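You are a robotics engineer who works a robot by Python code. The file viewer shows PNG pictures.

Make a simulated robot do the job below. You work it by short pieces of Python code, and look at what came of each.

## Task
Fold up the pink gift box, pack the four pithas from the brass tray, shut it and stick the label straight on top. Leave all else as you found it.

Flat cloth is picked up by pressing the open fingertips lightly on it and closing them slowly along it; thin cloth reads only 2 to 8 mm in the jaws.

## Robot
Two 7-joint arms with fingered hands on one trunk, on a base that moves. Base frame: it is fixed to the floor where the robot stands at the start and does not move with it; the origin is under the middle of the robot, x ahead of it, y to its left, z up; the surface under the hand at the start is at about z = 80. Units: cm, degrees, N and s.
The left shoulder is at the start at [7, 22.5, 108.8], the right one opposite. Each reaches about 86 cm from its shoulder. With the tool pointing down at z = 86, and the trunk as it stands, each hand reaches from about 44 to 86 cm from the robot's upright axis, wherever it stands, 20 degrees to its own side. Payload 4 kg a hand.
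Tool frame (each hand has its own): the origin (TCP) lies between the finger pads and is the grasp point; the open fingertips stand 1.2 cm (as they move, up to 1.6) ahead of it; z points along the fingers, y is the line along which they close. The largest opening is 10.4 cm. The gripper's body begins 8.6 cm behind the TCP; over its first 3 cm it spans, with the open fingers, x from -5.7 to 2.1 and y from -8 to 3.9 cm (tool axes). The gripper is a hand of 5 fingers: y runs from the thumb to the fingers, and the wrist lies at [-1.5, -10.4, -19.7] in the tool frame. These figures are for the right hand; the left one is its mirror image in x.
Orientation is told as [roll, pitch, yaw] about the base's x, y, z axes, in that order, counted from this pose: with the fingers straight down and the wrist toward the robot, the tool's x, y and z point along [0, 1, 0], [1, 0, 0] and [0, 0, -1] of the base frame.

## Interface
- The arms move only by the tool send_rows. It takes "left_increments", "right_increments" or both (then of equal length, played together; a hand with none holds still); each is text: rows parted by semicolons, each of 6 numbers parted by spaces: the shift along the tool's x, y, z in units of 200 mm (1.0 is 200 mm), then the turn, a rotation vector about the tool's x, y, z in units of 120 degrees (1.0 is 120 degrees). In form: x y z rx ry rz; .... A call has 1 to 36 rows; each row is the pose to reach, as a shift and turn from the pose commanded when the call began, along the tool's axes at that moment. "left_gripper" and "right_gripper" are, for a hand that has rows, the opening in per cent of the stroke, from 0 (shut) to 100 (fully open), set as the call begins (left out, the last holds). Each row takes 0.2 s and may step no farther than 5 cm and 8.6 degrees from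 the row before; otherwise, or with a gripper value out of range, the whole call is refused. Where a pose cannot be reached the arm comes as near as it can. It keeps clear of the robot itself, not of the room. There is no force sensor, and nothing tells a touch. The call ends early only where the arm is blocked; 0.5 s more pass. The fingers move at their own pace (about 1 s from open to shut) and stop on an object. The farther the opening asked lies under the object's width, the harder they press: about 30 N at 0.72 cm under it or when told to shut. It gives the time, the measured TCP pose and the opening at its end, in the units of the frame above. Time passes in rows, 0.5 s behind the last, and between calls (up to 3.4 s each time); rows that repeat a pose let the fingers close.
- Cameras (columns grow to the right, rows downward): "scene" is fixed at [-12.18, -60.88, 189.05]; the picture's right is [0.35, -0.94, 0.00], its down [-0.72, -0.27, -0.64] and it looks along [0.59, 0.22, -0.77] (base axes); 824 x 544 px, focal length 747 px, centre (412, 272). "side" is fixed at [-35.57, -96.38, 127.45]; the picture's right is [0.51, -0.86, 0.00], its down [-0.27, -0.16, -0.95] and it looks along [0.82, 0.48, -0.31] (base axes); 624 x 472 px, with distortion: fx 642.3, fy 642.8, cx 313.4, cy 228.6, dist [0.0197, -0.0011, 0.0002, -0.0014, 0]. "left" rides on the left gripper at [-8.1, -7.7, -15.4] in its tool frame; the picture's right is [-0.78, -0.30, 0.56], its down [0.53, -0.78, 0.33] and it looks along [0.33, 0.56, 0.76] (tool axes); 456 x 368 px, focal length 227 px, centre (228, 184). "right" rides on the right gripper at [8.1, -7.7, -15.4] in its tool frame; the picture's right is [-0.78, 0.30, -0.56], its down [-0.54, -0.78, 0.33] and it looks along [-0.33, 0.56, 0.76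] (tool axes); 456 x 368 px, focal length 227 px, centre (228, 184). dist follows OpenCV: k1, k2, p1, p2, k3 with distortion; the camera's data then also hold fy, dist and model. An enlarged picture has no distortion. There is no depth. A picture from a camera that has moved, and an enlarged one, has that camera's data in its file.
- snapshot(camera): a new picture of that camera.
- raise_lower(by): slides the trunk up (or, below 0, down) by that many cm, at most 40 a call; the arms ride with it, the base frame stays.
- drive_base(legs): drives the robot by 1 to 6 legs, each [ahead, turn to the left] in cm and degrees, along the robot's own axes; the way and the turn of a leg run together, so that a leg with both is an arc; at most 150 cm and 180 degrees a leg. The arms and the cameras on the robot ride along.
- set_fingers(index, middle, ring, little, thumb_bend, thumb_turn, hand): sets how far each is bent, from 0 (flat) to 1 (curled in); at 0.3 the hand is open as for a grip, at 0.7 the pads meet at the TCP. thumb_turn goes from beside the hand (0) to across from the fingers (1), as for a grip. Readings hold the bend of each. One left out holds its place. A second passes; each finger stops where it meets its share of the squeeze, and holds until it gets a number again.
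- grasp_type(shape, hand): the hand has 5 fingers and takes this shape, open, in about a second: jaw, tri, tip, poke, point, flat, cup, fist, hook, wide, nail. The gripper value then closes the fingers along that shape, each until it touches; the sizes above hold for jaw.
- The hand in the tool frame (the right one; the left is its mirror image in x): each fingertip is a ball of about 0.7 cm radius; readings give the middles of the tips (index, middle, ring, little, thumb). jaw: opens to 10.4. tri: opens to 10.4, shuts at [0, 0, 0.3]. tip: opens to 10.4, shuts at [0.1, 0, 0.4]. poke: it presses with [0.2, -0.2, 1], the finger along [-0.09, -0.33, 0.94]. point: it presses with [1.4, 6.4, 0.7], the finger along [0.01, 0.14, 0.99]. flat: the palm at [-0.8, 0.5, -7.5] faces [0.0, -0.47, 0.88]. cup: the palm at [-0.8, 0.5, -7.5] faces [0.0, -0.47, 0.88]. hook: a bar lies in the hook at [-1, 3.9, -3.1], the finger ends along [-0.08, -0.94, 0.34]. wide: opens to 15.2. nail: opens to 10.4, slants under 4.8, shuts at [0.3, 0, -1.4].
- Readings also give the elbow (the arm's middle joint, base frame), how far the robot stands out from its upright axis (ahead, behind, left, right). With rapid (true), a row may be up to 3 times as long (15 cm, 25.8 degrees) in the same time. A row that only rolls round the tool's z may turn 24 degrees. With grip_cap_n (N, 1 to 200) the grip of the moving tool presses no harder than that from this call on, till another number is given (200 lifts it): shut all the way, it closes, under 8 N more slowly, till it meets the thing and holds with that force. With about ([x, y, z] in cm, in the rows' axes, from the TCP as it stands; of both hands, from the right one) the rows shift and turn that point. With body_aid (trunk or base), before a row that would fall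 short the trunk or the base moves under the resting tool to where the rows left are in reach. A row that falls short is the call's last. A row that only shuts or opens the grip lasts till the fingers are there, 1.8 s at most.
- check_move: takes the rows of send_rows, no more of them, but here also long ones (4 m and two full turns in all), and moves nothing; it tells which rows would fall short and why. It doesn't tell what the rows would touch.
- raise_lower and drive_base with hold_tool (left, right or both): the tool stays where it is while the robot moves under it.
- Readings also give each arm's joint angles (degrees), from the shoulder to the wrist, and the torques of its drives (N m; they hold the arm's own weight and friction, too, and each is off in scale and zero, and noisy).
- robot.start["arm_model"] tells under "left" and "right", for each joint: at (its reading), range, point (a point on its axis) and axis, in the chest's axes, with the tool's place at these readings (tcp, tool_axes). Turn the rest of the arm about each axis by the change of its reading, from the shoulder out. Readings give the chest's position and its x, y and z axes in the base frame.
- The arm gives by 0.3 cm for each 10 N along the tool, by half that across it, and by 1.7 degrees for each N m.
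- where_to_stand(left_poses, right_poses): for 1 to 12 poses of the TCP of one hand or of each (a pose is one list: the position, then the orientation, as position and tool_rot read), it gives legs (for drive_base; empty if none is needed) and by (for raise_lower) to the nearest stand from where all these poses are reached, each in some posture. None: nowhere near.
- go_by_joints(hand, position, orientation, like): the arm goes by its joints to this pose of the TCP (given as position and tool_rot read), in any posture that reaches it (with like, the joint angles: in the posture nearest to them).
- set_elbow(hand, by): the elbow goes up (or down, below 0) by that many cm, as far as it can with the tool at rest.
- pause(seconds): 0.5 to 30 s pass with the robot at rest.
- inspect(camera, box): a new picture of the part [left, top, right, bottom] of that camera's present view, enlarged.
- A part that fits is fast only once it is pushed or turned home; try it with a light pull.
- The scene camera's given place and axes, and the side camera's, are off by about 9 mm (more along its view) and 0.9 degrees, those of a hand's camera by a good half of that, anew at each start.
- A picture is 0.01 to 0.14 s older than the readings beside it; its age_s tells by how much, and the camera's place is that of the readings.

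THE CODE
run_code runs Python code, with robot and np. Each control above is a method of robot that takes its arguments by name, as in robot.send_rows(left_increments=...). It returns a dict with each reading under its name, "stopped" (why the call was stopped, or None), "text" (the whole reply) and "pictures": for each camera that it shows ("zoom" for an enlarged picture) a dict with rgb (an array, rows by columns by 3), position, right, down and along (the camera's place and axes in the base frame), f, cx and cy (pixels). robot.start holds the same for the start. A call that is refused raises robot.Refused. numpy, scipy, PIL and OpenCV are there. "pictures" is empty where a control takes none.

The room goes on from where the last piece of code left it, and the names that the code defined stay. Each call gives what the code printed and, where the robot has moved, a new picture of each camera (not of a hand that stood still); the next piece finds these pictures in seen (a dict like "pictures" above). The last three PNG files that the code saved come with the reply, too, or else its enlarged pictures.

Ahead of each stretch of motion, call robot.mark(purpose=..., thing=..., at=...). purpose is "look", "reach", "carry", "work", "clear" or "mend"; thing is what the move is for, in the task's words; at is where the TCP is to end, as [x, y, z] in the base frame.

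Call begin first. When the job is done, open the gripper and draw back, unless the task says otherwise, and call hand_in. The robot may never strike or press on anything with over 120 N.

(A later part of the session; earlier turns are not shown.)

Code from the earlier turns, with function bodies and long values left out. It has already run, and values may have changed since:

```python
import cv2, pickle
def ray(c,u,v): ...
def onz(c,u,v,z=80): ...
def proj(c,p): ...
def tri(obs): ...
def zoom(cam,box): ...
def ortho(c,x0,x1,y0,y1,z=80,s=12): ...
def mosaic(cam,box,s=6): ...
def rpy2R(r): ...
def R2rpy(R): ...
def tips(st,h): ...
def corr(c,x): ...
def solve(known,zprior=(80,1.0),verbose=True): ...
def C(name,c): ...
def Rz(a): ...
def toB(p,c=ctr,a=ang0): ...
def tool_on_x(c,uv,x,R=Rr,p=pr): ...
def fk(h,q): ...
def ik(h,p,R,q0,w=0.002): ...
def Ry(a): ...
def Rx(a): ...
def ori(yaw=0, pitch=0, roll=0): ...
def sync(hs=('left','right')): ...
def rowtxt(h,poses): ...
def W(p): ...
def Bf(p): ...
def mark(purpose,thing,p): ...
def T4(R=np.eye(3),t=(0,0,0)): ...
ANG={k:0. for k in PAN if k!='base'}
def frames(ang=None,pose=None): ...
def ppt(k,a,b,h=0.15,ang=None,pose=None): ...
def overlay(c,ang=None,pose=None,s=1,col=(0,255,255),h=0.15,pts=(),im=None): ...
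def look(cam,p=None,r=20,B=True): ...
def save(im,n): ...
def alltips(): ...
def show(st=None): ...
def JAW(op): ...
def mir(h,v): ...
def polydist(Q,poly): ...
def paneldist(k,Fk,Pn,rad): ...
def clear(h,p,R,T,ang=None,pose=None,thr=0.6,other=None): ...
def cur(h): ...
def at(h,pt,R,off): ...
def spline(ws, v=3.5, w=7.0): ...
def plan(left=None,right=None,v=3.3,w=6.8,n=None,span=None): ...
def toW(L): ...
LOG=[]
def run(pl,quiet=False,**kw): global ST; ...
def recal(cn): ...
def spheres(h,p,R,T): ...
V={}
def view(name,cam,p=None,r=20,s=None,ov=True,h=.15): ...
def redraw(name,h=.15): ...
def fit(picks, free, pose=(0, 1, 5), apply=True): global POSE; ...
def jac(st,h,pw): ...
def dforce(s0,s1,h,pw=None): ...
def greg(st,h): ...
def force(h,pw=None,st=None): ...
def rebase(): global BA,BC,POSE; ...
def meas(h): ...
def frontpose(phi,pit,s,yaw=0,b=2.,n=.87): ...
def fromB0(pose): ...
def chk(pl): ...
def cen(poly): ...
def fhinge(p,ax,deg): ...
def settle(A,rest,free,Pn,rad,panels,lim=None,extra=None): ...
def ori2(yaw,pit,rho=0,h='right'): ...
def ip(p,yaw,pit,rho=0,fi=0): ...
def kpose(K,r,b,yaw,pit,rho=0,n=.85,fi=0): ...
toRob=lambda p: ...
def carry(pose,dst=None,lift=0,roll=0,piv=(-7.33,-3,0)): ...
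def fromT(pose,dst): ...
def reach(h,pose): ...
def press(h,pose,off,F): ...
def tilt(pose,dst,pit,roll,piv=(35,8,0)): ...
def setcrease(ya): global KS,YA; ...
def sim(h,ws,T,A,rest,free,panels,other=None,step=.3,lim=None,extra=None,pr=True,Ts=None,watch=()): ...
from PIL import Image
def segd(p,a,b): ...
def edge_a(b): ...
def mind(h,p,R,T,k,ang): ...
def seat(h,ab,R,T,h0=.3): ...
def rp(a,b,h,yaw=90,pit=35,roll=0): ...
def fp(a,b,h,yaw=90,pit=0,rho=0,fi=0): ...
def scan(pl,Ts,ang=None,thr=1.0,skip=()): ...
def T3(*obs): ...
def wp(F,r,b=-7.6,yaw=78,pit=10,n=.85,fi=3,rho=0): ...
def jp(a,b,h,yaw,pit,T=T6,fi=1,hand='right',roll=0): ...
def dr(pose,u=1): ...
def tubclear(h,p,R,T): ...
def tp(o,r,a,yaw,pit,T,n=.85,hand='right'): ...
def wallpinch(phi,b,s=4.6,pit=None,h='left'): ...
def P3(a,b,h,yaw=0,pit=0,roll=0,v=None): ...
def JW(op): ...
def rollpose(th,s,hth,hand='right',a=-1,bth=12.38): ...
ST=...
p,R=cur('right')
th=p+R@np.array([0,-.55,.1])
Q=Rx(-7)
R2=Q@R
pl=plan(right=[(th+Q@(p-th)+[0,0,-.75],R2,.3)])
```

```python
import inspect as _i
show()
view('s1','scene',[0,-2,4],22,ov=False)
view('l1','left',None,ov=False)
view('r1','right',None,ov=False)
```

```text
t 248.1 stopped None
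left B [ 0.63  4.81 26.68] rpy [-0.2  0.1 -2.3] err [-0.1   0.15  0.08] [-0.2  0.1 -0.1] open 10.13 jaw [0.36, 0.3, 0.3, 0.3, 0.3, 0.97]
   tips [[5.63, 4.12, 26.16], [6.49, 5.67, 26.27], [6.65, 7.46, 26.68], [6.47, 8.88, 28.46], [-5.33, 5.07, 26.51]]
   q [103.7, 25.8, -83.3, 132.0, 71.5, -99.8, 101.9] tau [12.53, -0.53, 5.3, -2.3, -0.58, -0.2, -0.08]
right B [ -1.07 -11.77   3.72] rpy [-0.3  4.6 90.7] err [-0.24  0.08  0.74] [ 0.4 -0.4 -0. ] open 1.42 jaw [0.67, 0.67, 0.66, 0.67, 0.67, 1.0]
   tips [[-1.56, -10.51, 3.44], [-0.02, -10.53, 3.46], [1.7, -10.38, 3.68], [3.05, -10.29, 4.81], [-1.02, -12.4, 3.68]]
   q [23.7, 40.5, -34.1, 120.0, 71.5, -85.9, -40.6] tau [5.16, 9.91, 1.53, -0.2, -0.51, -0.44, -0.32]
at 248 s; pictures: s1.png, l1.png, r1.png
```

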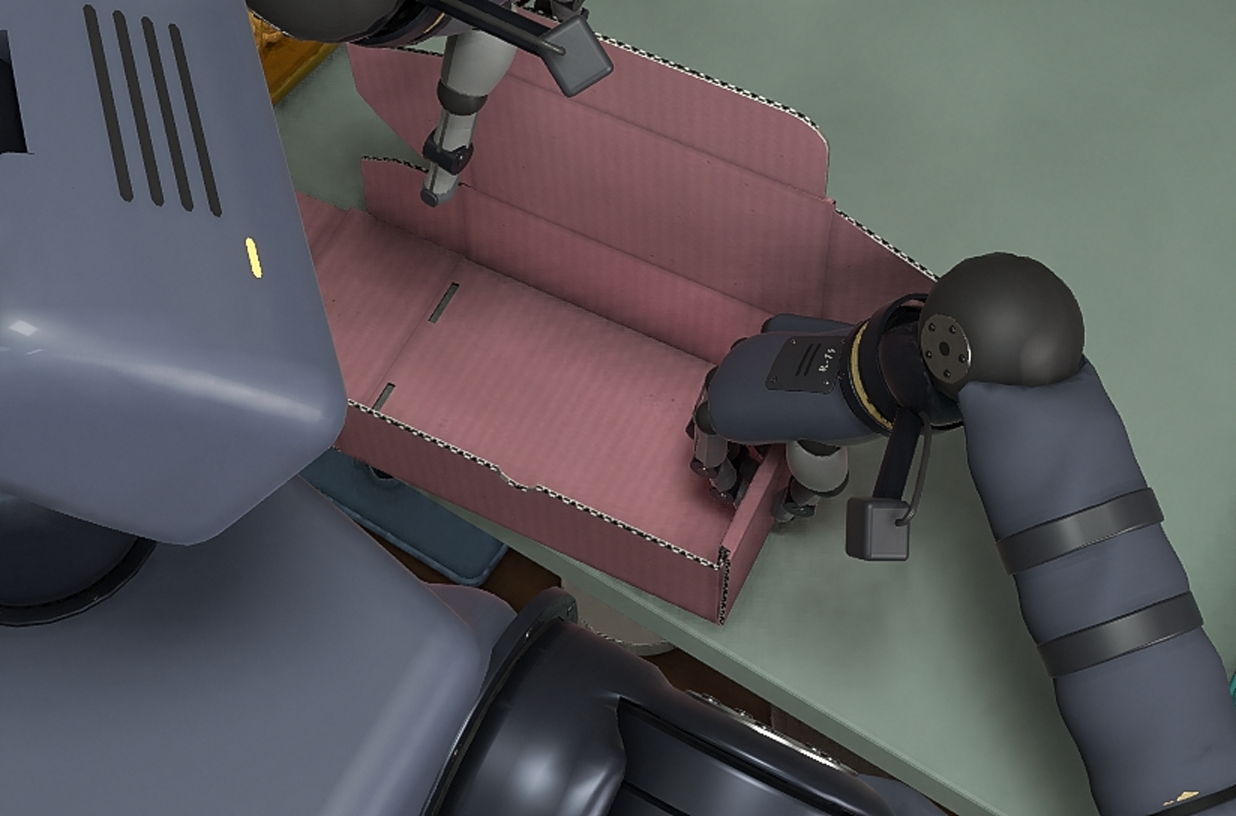

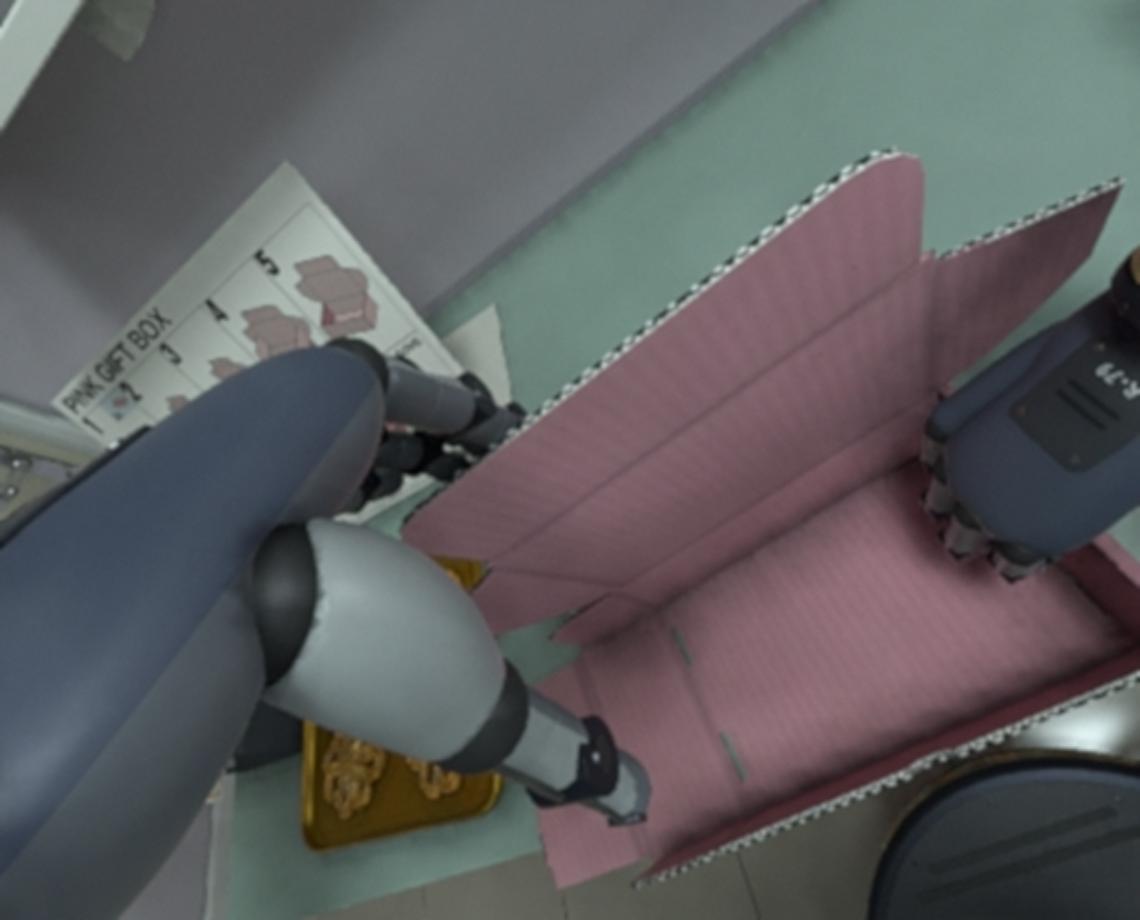

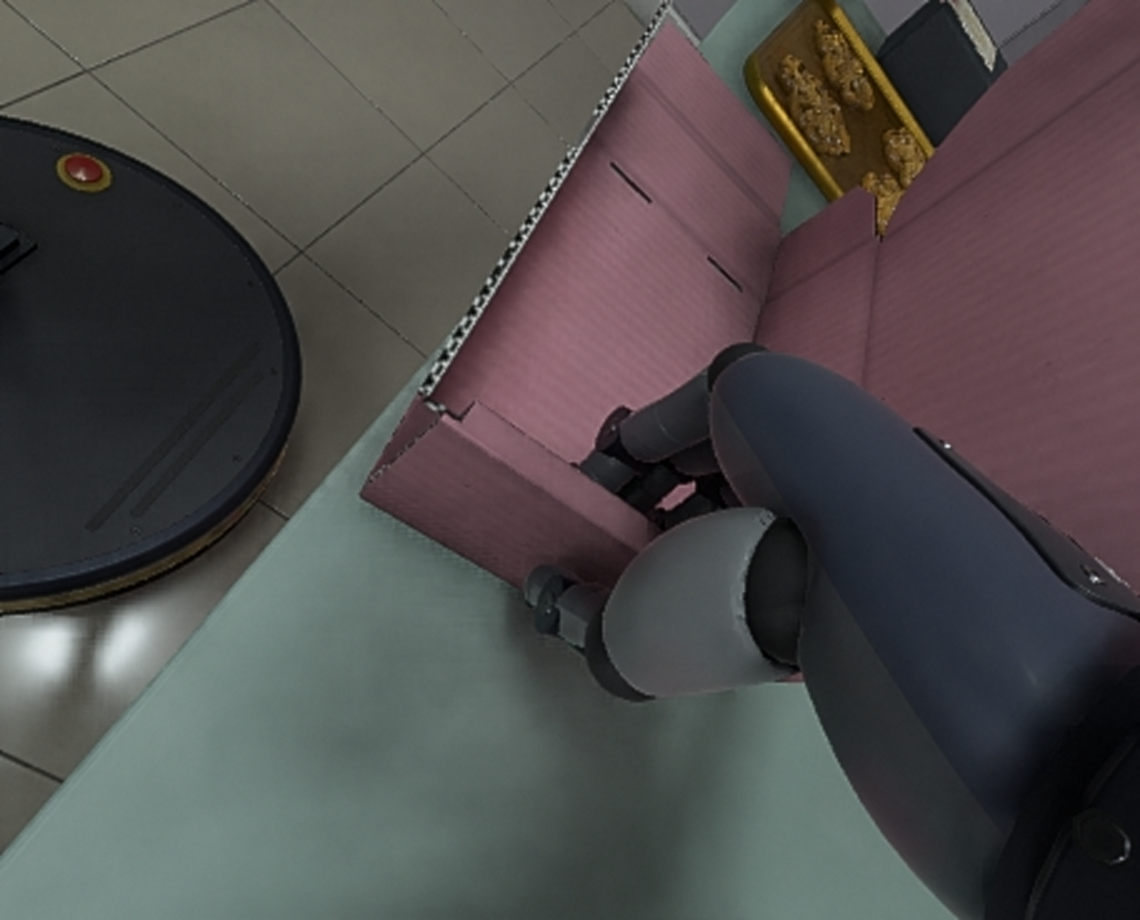

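```python
view('l2','left',[-3,-10.5,2],7,ov=False)
view('s2','scene',[-5,-11,4],6,ov=False)
view('d2','side',[-5,-11,4],8,ov=False)
print(ST['text'])
```

```text
time_s: 248.1
left_position: [46.83, -33.47, 106.47]
left_tool_rot: [-0.2, 0.1, -7.6]
left_opening: 10.13
left_shape: jaw
left_bend: [0.36, 0.3, 0.3, 0.3, 0.3, 0.97]
left_fingertips: [[-0.49, 5.02, 0.52], [1.09, 5.82, 0.4], [2.89, 5.91, -0.02], [4.29, 5.67, -1.8], [0.03, -5.97, 0.18]]
left_joint angles: [103.7, 25.8, -83.3, 132.0, 71.5, -99.8, 101.9]
left_joint torques: [12.53, -0.53, 5.3, -2.3, -0.58, -0.2, -0.08]
left_elbow: [47.55, -1.19, 125.14]
right_position: [43.59, -49.82, 83.51]
right_tool_rot: [-0.3, 4.6, 85.4]
right_opening: 1.42
right_shape: jaw
right_bend: [0.67, 0.67, 0.66, 0.67, 0.67, 1.0]
right_fingertips: [[0.47, 1.29, 0.18], [-1.07, 1.25, 0.17], [-2.79, 1.36, -0.05], [-4.15, 1.34, -1.18], [-0.05, -0.62, 0.09]]
right_joint angles: [23.7, 40.5, -34.1, 120.0, 71.5, -85.9, -40.6]
right_joint torques: [5.16, 9.91, 1.53, -0.2, -0.51, -0.44, -0.32]
right_elbow: [21.4, -77.26, 94.48]
right joints allow a turn about the tool's z of: [140.0, -180.0]
trunk travel left (down, up): [-67.1, 26.9]
robot x, y, heading: [7.18, -32.25, -6.0]
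stands out: [47.3, 27.0, 41.5, 50.9]
chest position: [6.95, -32.44, 117.53]
chest axes: [[0.9946, -0.1035, 0.0011], [0.1035, 0.9946, -0.0003], [-0.0011, 0.0004, 1.0]]
at 248 s; pictures: l2.png, s2.png, d2.png
```

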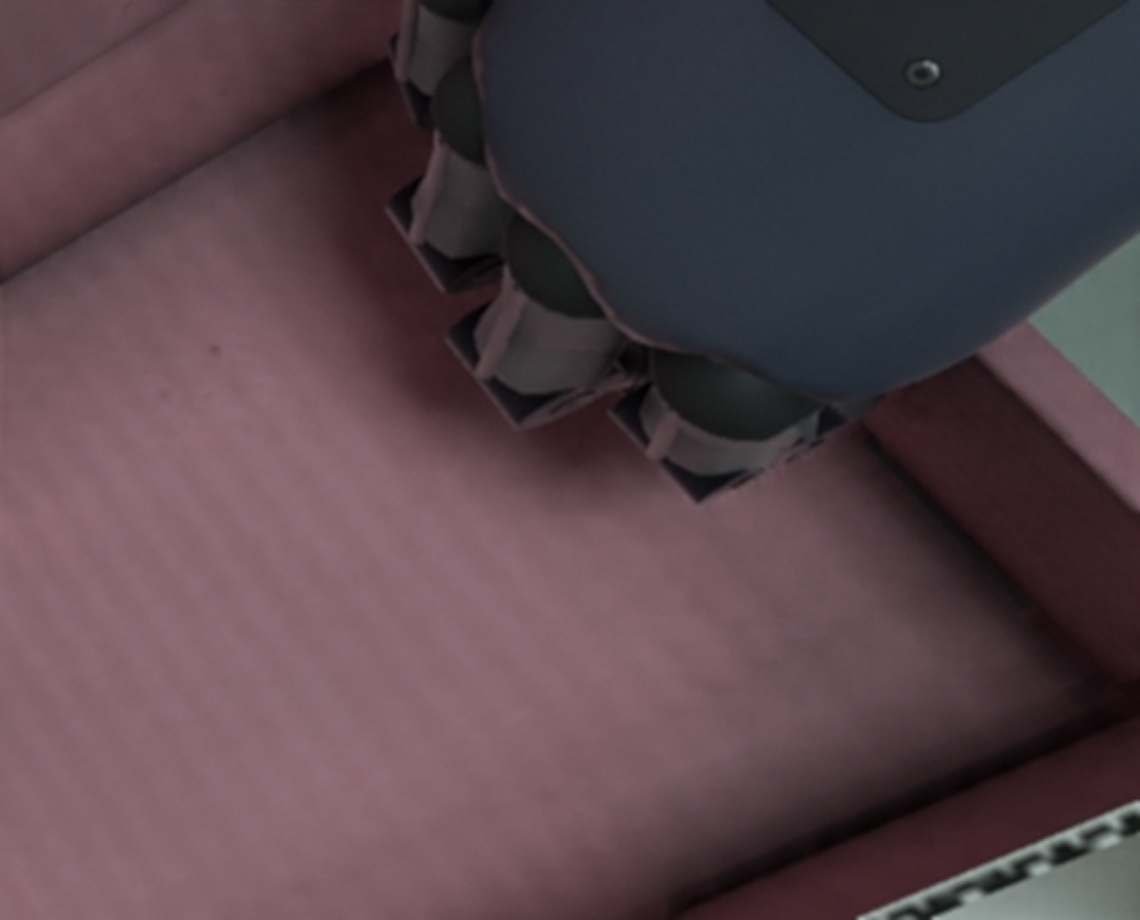

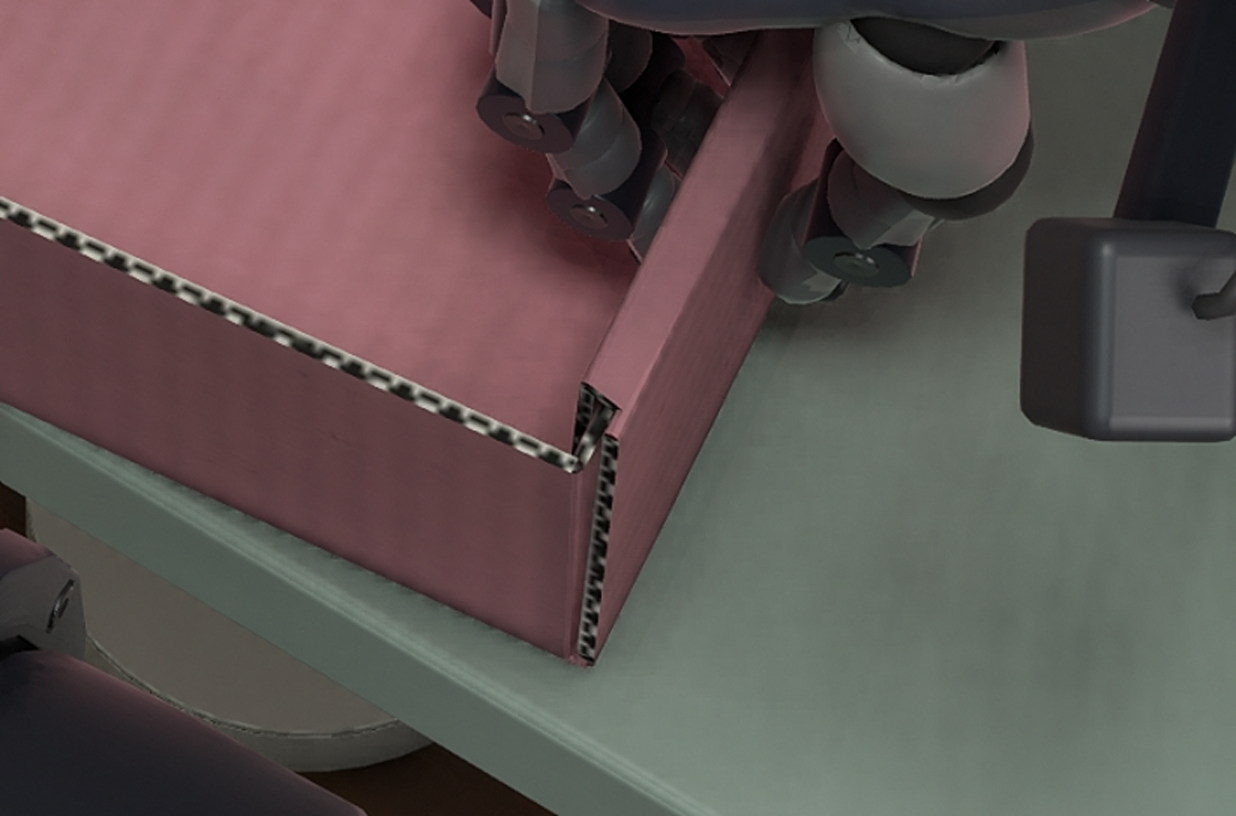

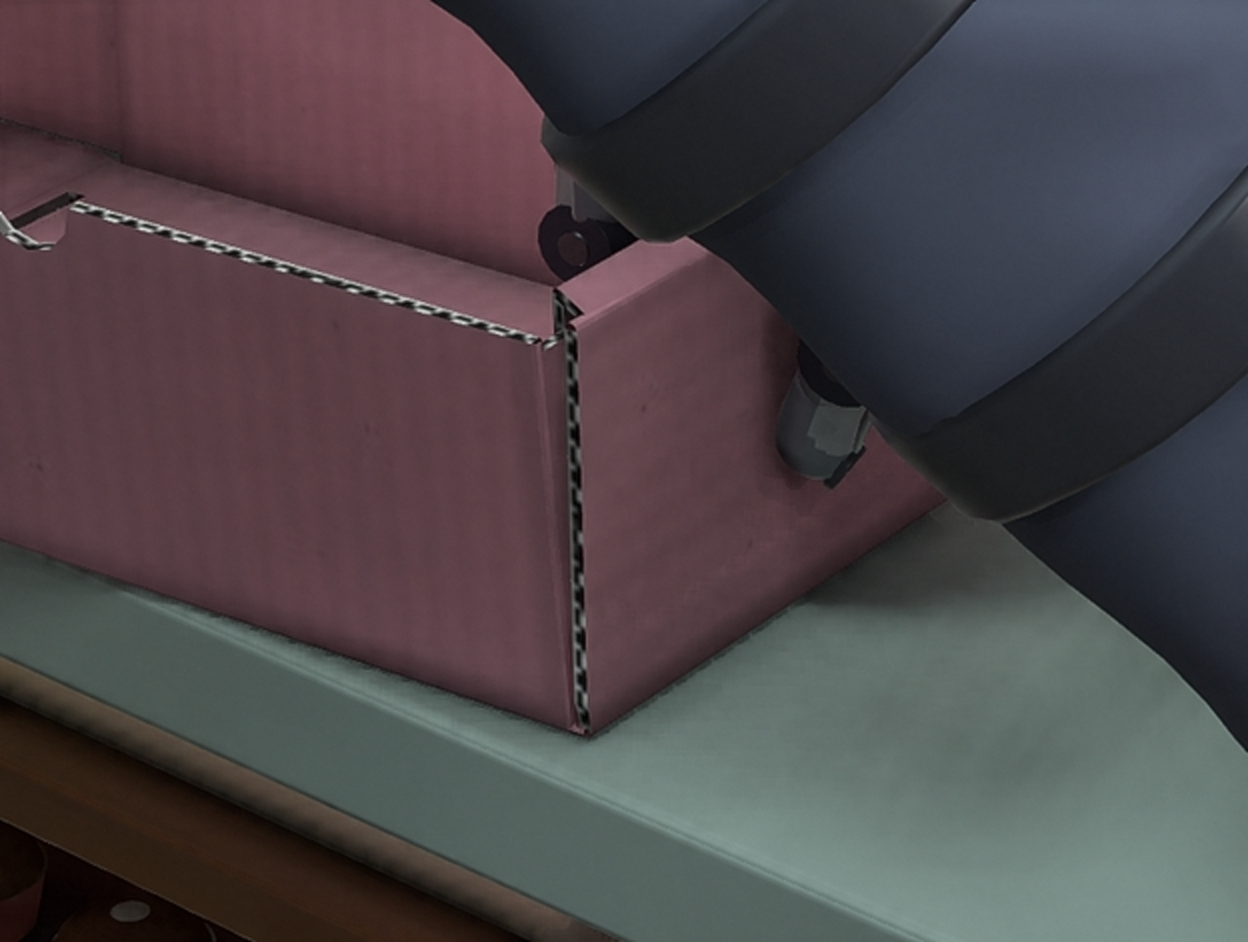

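```python
p,R=cur('right');print(p,R2rpy(R),force('right'))
tgt=p+np.array([0,0,-1.5])
mark('work','pink gift box: seat the right wall tabs',tgt)
pl={'right':[(p+(tgt-p)*u,R) for u in (.3,.65,1,1)]}
if chk(pl):
    run(pl,right_gripper=0,grip_cap_n=20)
    print(force('right'))
    view('l3','left',[-3,-10.5,2],7,ov=False)
    view('s3','scene',[-5,-11,4],6,ov=False)
    view('d3','side',[-5,-11,4],8,ov=False)
    print([k for k in ST.keys()])
```

```text
[ -0.8359803  -11.8570611    2.98255656] [ 0.09833279  4.99931063 90.80640532] (array([  0. ,  -2.3, -12. ]), array([ 0.09,  3.01, -0.04, -0.59,  0.18,  0.06, -0.16]))
4 rows: ok
t 249.2 stopped None
left B [ 0.63  4.82 26.71] rpy [-0.3  0.  -2.3] err [-0.1   0.16  0.11] [-0.3  0.  -0.1] open 10.13 jaw [0.35, 0.3, 0.3, 0.3, 0.3, 0.97]
   tips [[5.79, 3.98, 26.29], [6.49, 5.68, 26.31], [6.65, 7.47, 26.72], [6.46, 8.89, 28.49], [-5.34, 5.08, 26.53]]
   q [103.7, 25.8, -83.3, 132.0, 71.5, -99.8, 101.9] tau [11.98, -0.5, 5.19, -2.35, -0.67, -0.16, -0.06]
right B [ -0.93 -11.57   2.35] rpy [-0.4  4.7 90.8] err [-0.1   0.29  0.87] [ 0.3 -0.5  0.1] open 1.32 jaw [0.68, 0.67, 0.66, 0.68, 0.67, 1.0]
   tips [[-1.43, -10.36, 2.05], [0.22, -10.3, 2.06], [1.82, -10.28, 2.33], [3.25, -10.09, 3.46], [-0.87, -12.19, 2.32]]
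   q [22.4, 40.3, -34.9, 118.8, 70.2, -84.3, -42.1] tau [3.89, 9.91, 1.21, 0.06, -0.39, -0.32, -0.27]
(array([ -0.3,  -1.1, -12.8]), array([-0.65,  3.42,  0.05, -0.41,  0.16,  0.08, -0.14]))
['stopped', 'text', 'time_s', 'left_position', 'left_tool_rot', 'left_opening', 'left_shape', 'left_bend', 'left_fingertips', 'left_joint angles', 'left_joint torques', 'left_elbow', 'right_position', 'right_tool_rot', 'right_opening', 'right_shape', 'right_bend', 'right_fingertips', 'right_joint angles', 'right_joint torques', 'right_elbow', "right joints allow a turn about the tool's z of", 'trunk travel left (down, up)', 'robot x, y, heading', 'stands out', 'chest position', 'chest axes', 'pictures']
at 249 s; pictures: scene, right, side, l3.png, s3.png, d3.png
```

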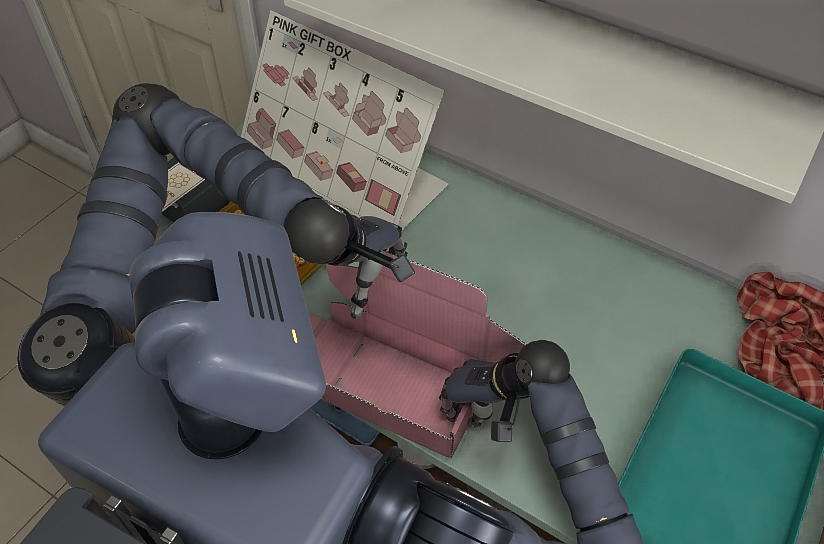

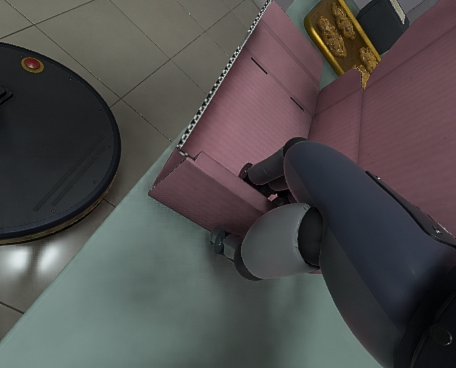

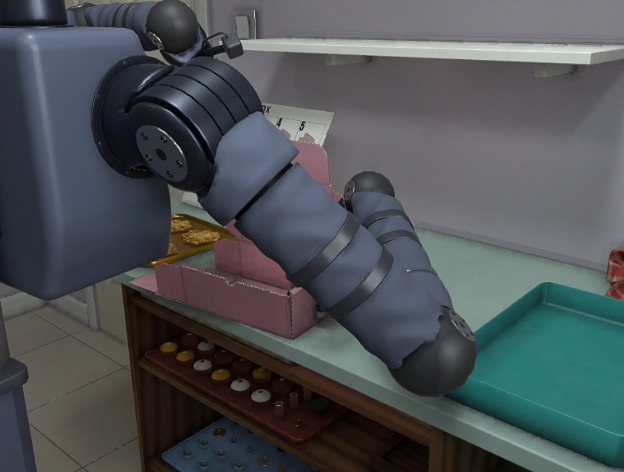

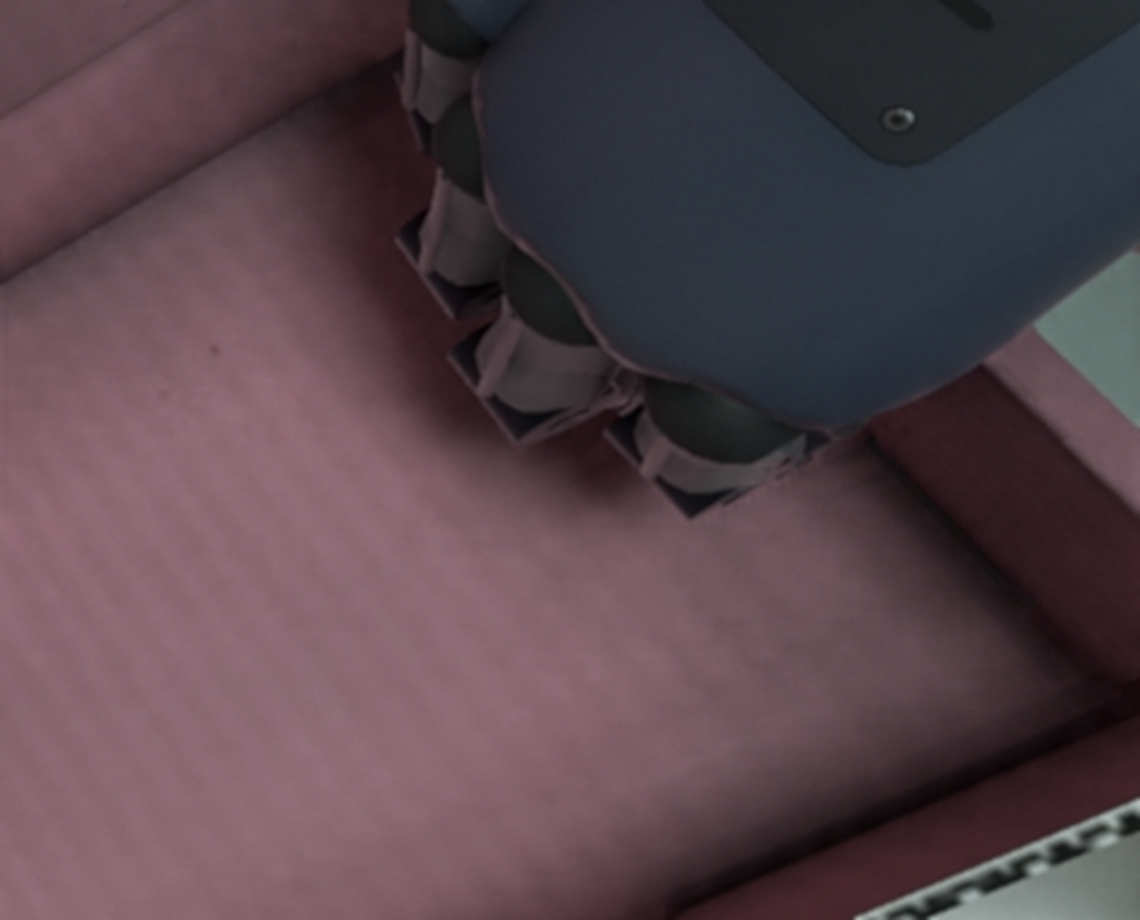

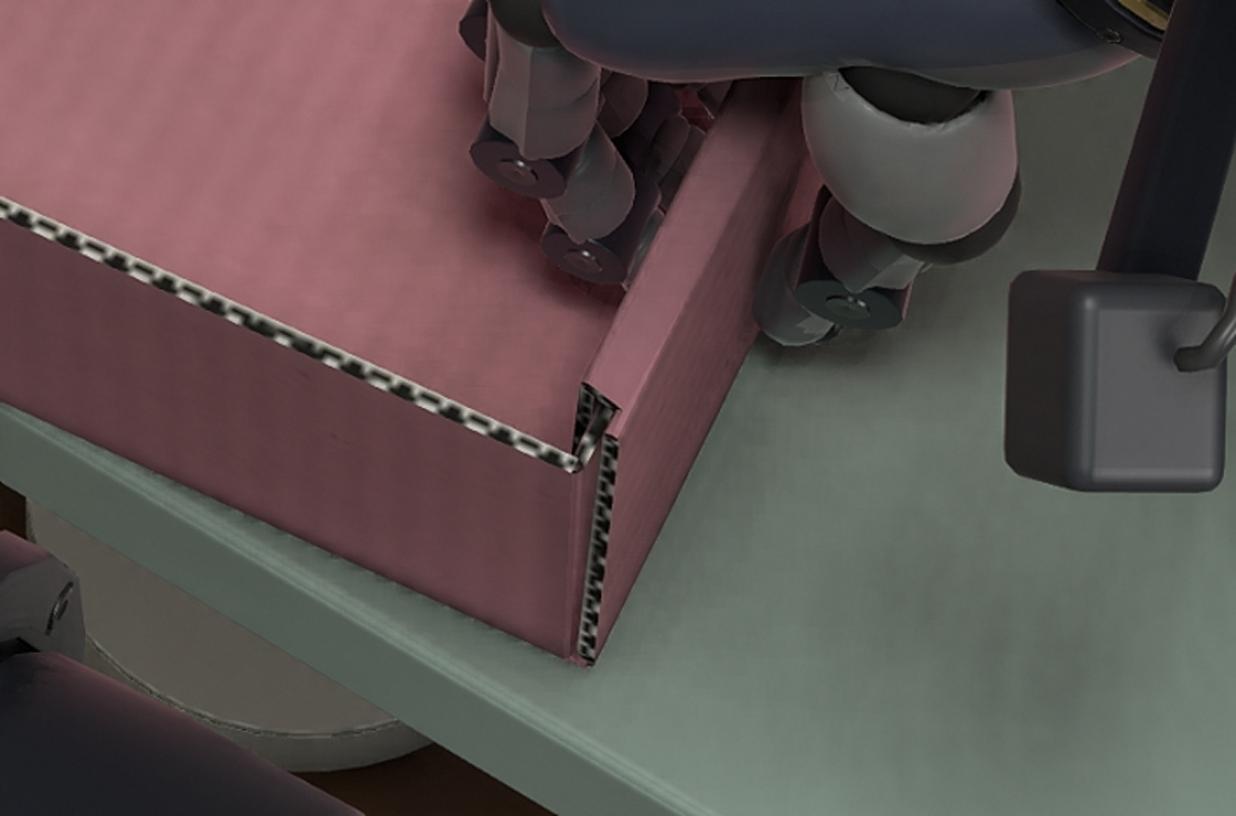

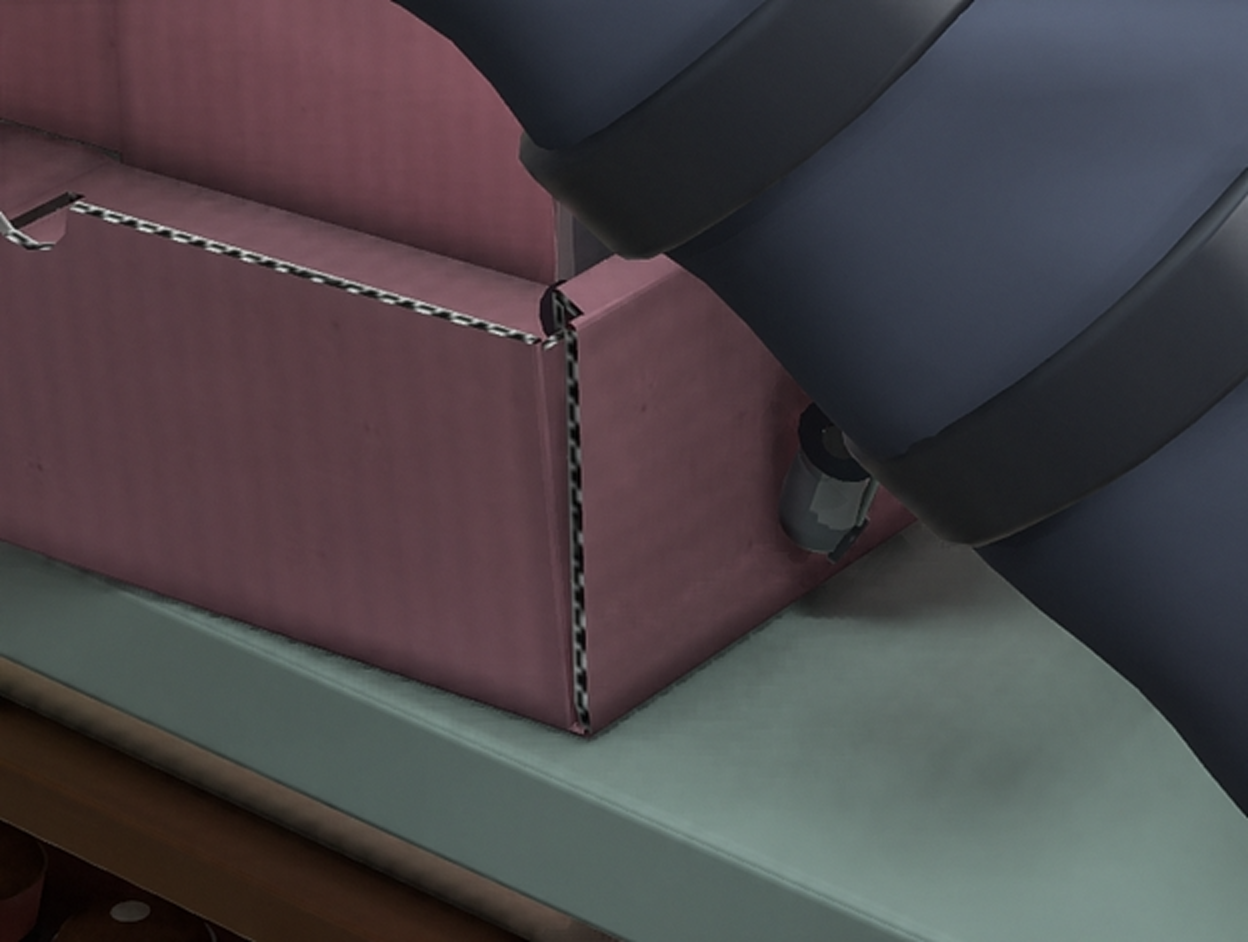

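```python
def crop(name,box,k,out):
    c,s=V[name];im=cv2.resize(c['rgb'],None,fx=s,fy=s,interpolation=cv2.INTER_CUBIC);l,t,r,b=box
    o=cv2.resize(im[t:b,l:r],None,fx=k,fy=k,interpolation=cv2.INTER_CUBIC);o=np.clip(o.astype(float)*1.5,0,255).astype(np.uint8);save(o,out)
crop('d3',(510,250,650,390),7,'c1');crop('s3',(540,350,680,490),7,'c2')
view('r3','right',[-7,-11.2,7.5],2.5,ov=False)
```

```text
at 249 s; pictures: c1.png, c2.png, r3.png
```

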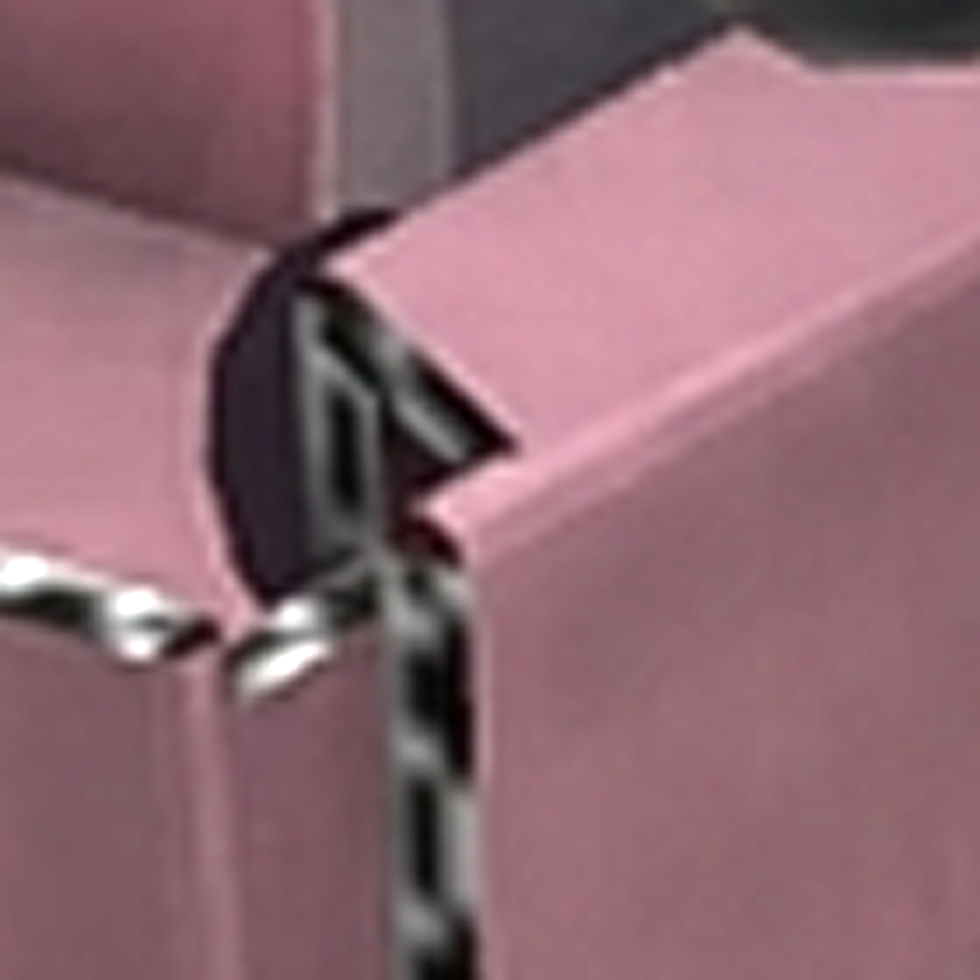

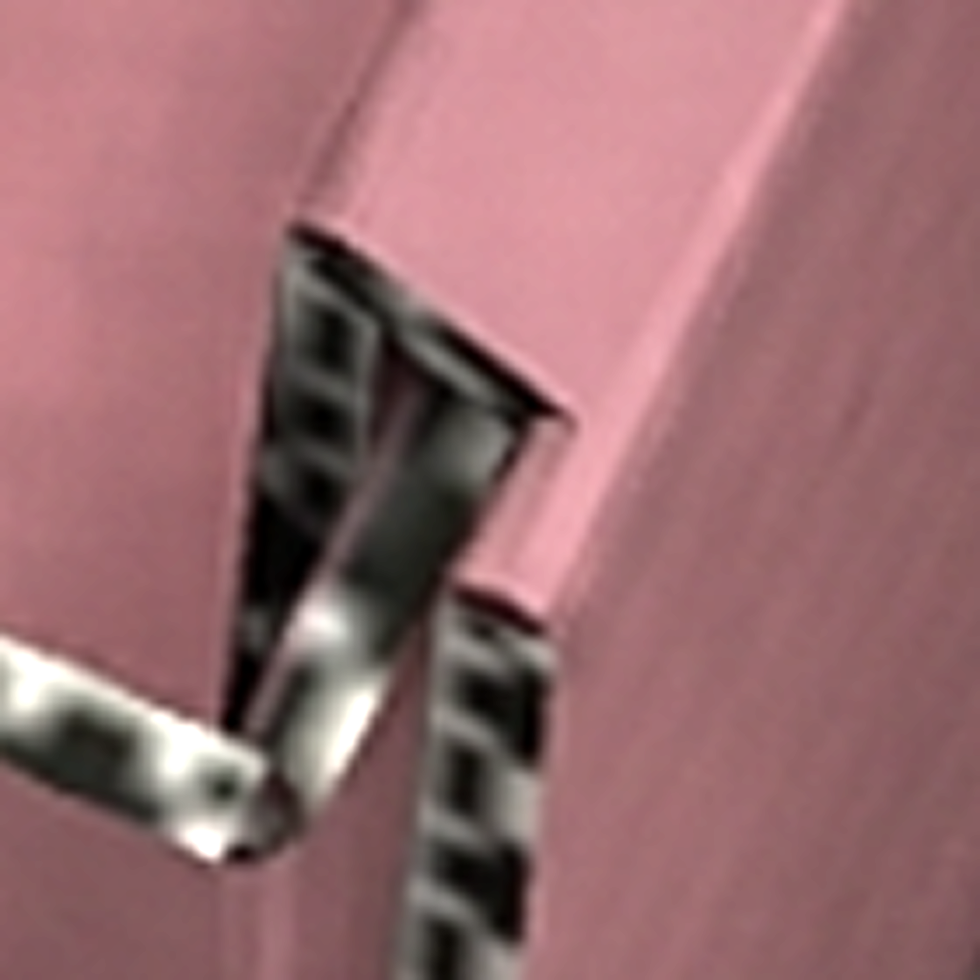

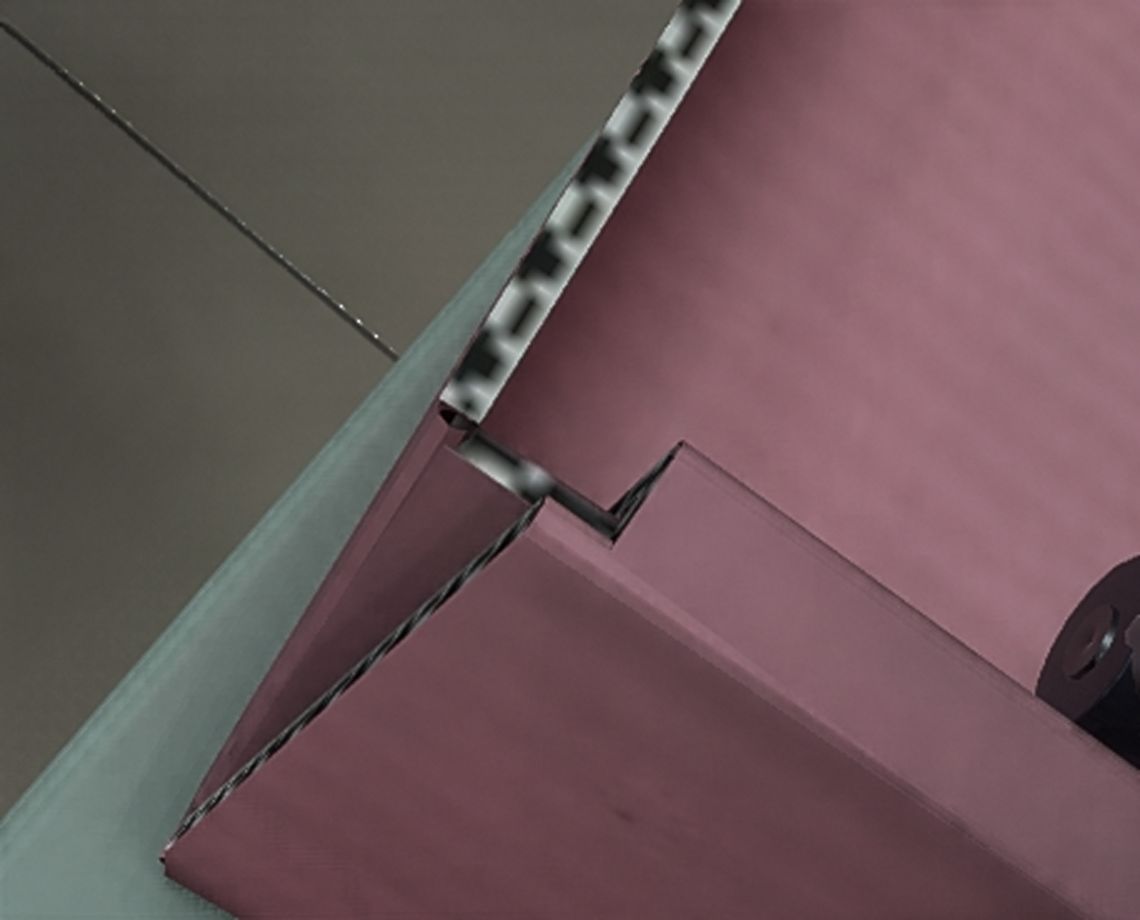

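```python
def bright(name,out,g=2.5,gam=.8,sig=0):
    c,s=V[name];im=cv2.resize(c['rgb'],None,fx=s,fy=s,interpolation=cv2.INTER_CUBIC).astype(float)
    if sig: im=cv2.GaussianBlur(im,(0,0),sig)
    save((255*np.clip(im*g/255,0,1)**gam).astype(np.uint8),out)
def avgview(name,cam,p,r,n=8,s=None):
    cs=[look(cam,p,r) for _ in range(n)];c=dict(cs[0]);c['rgb']=np.mean([x['rgb'].astype(float) for x in cs],0).round().astype(np.uint8)
    V[name]=(c,s or {'scene':1.5,'side':2,'left':2.5,'right':2.5}[cam])
avgview('l4','left',[-4,-10.8,.5],3.5,n=4)
bright('l4','c1',3,.9)
c,s=V['l4'];im=np.array(Image.open('c1.png'))
for a0,a1 in((-5.2,-2.3),):
    P=[W([a0,-10.7,.3]),W([a1,-10.7,.3]),W([a1,-11.1,.3]),W([a0,-11.1,.3])]
    for i in range(4):
        u=proj(c,P[i])*s;w=proj(c,P[i-1])*s;cv2.line(im,tuple(int(x) for x in u),tuple(int(x) for x in w),(0,255,255),1)
save(im,'c2');print(Bf(c['position']))
avgview('l5','left',[-4,10.8,.5],3.5,n=1);bright('l5','c3',1.5,1)
```

```text
[-6.79733836 -2.99238831 40.87203543]
at 249 s; pictures: c1.png, c2.png, c3.png
```

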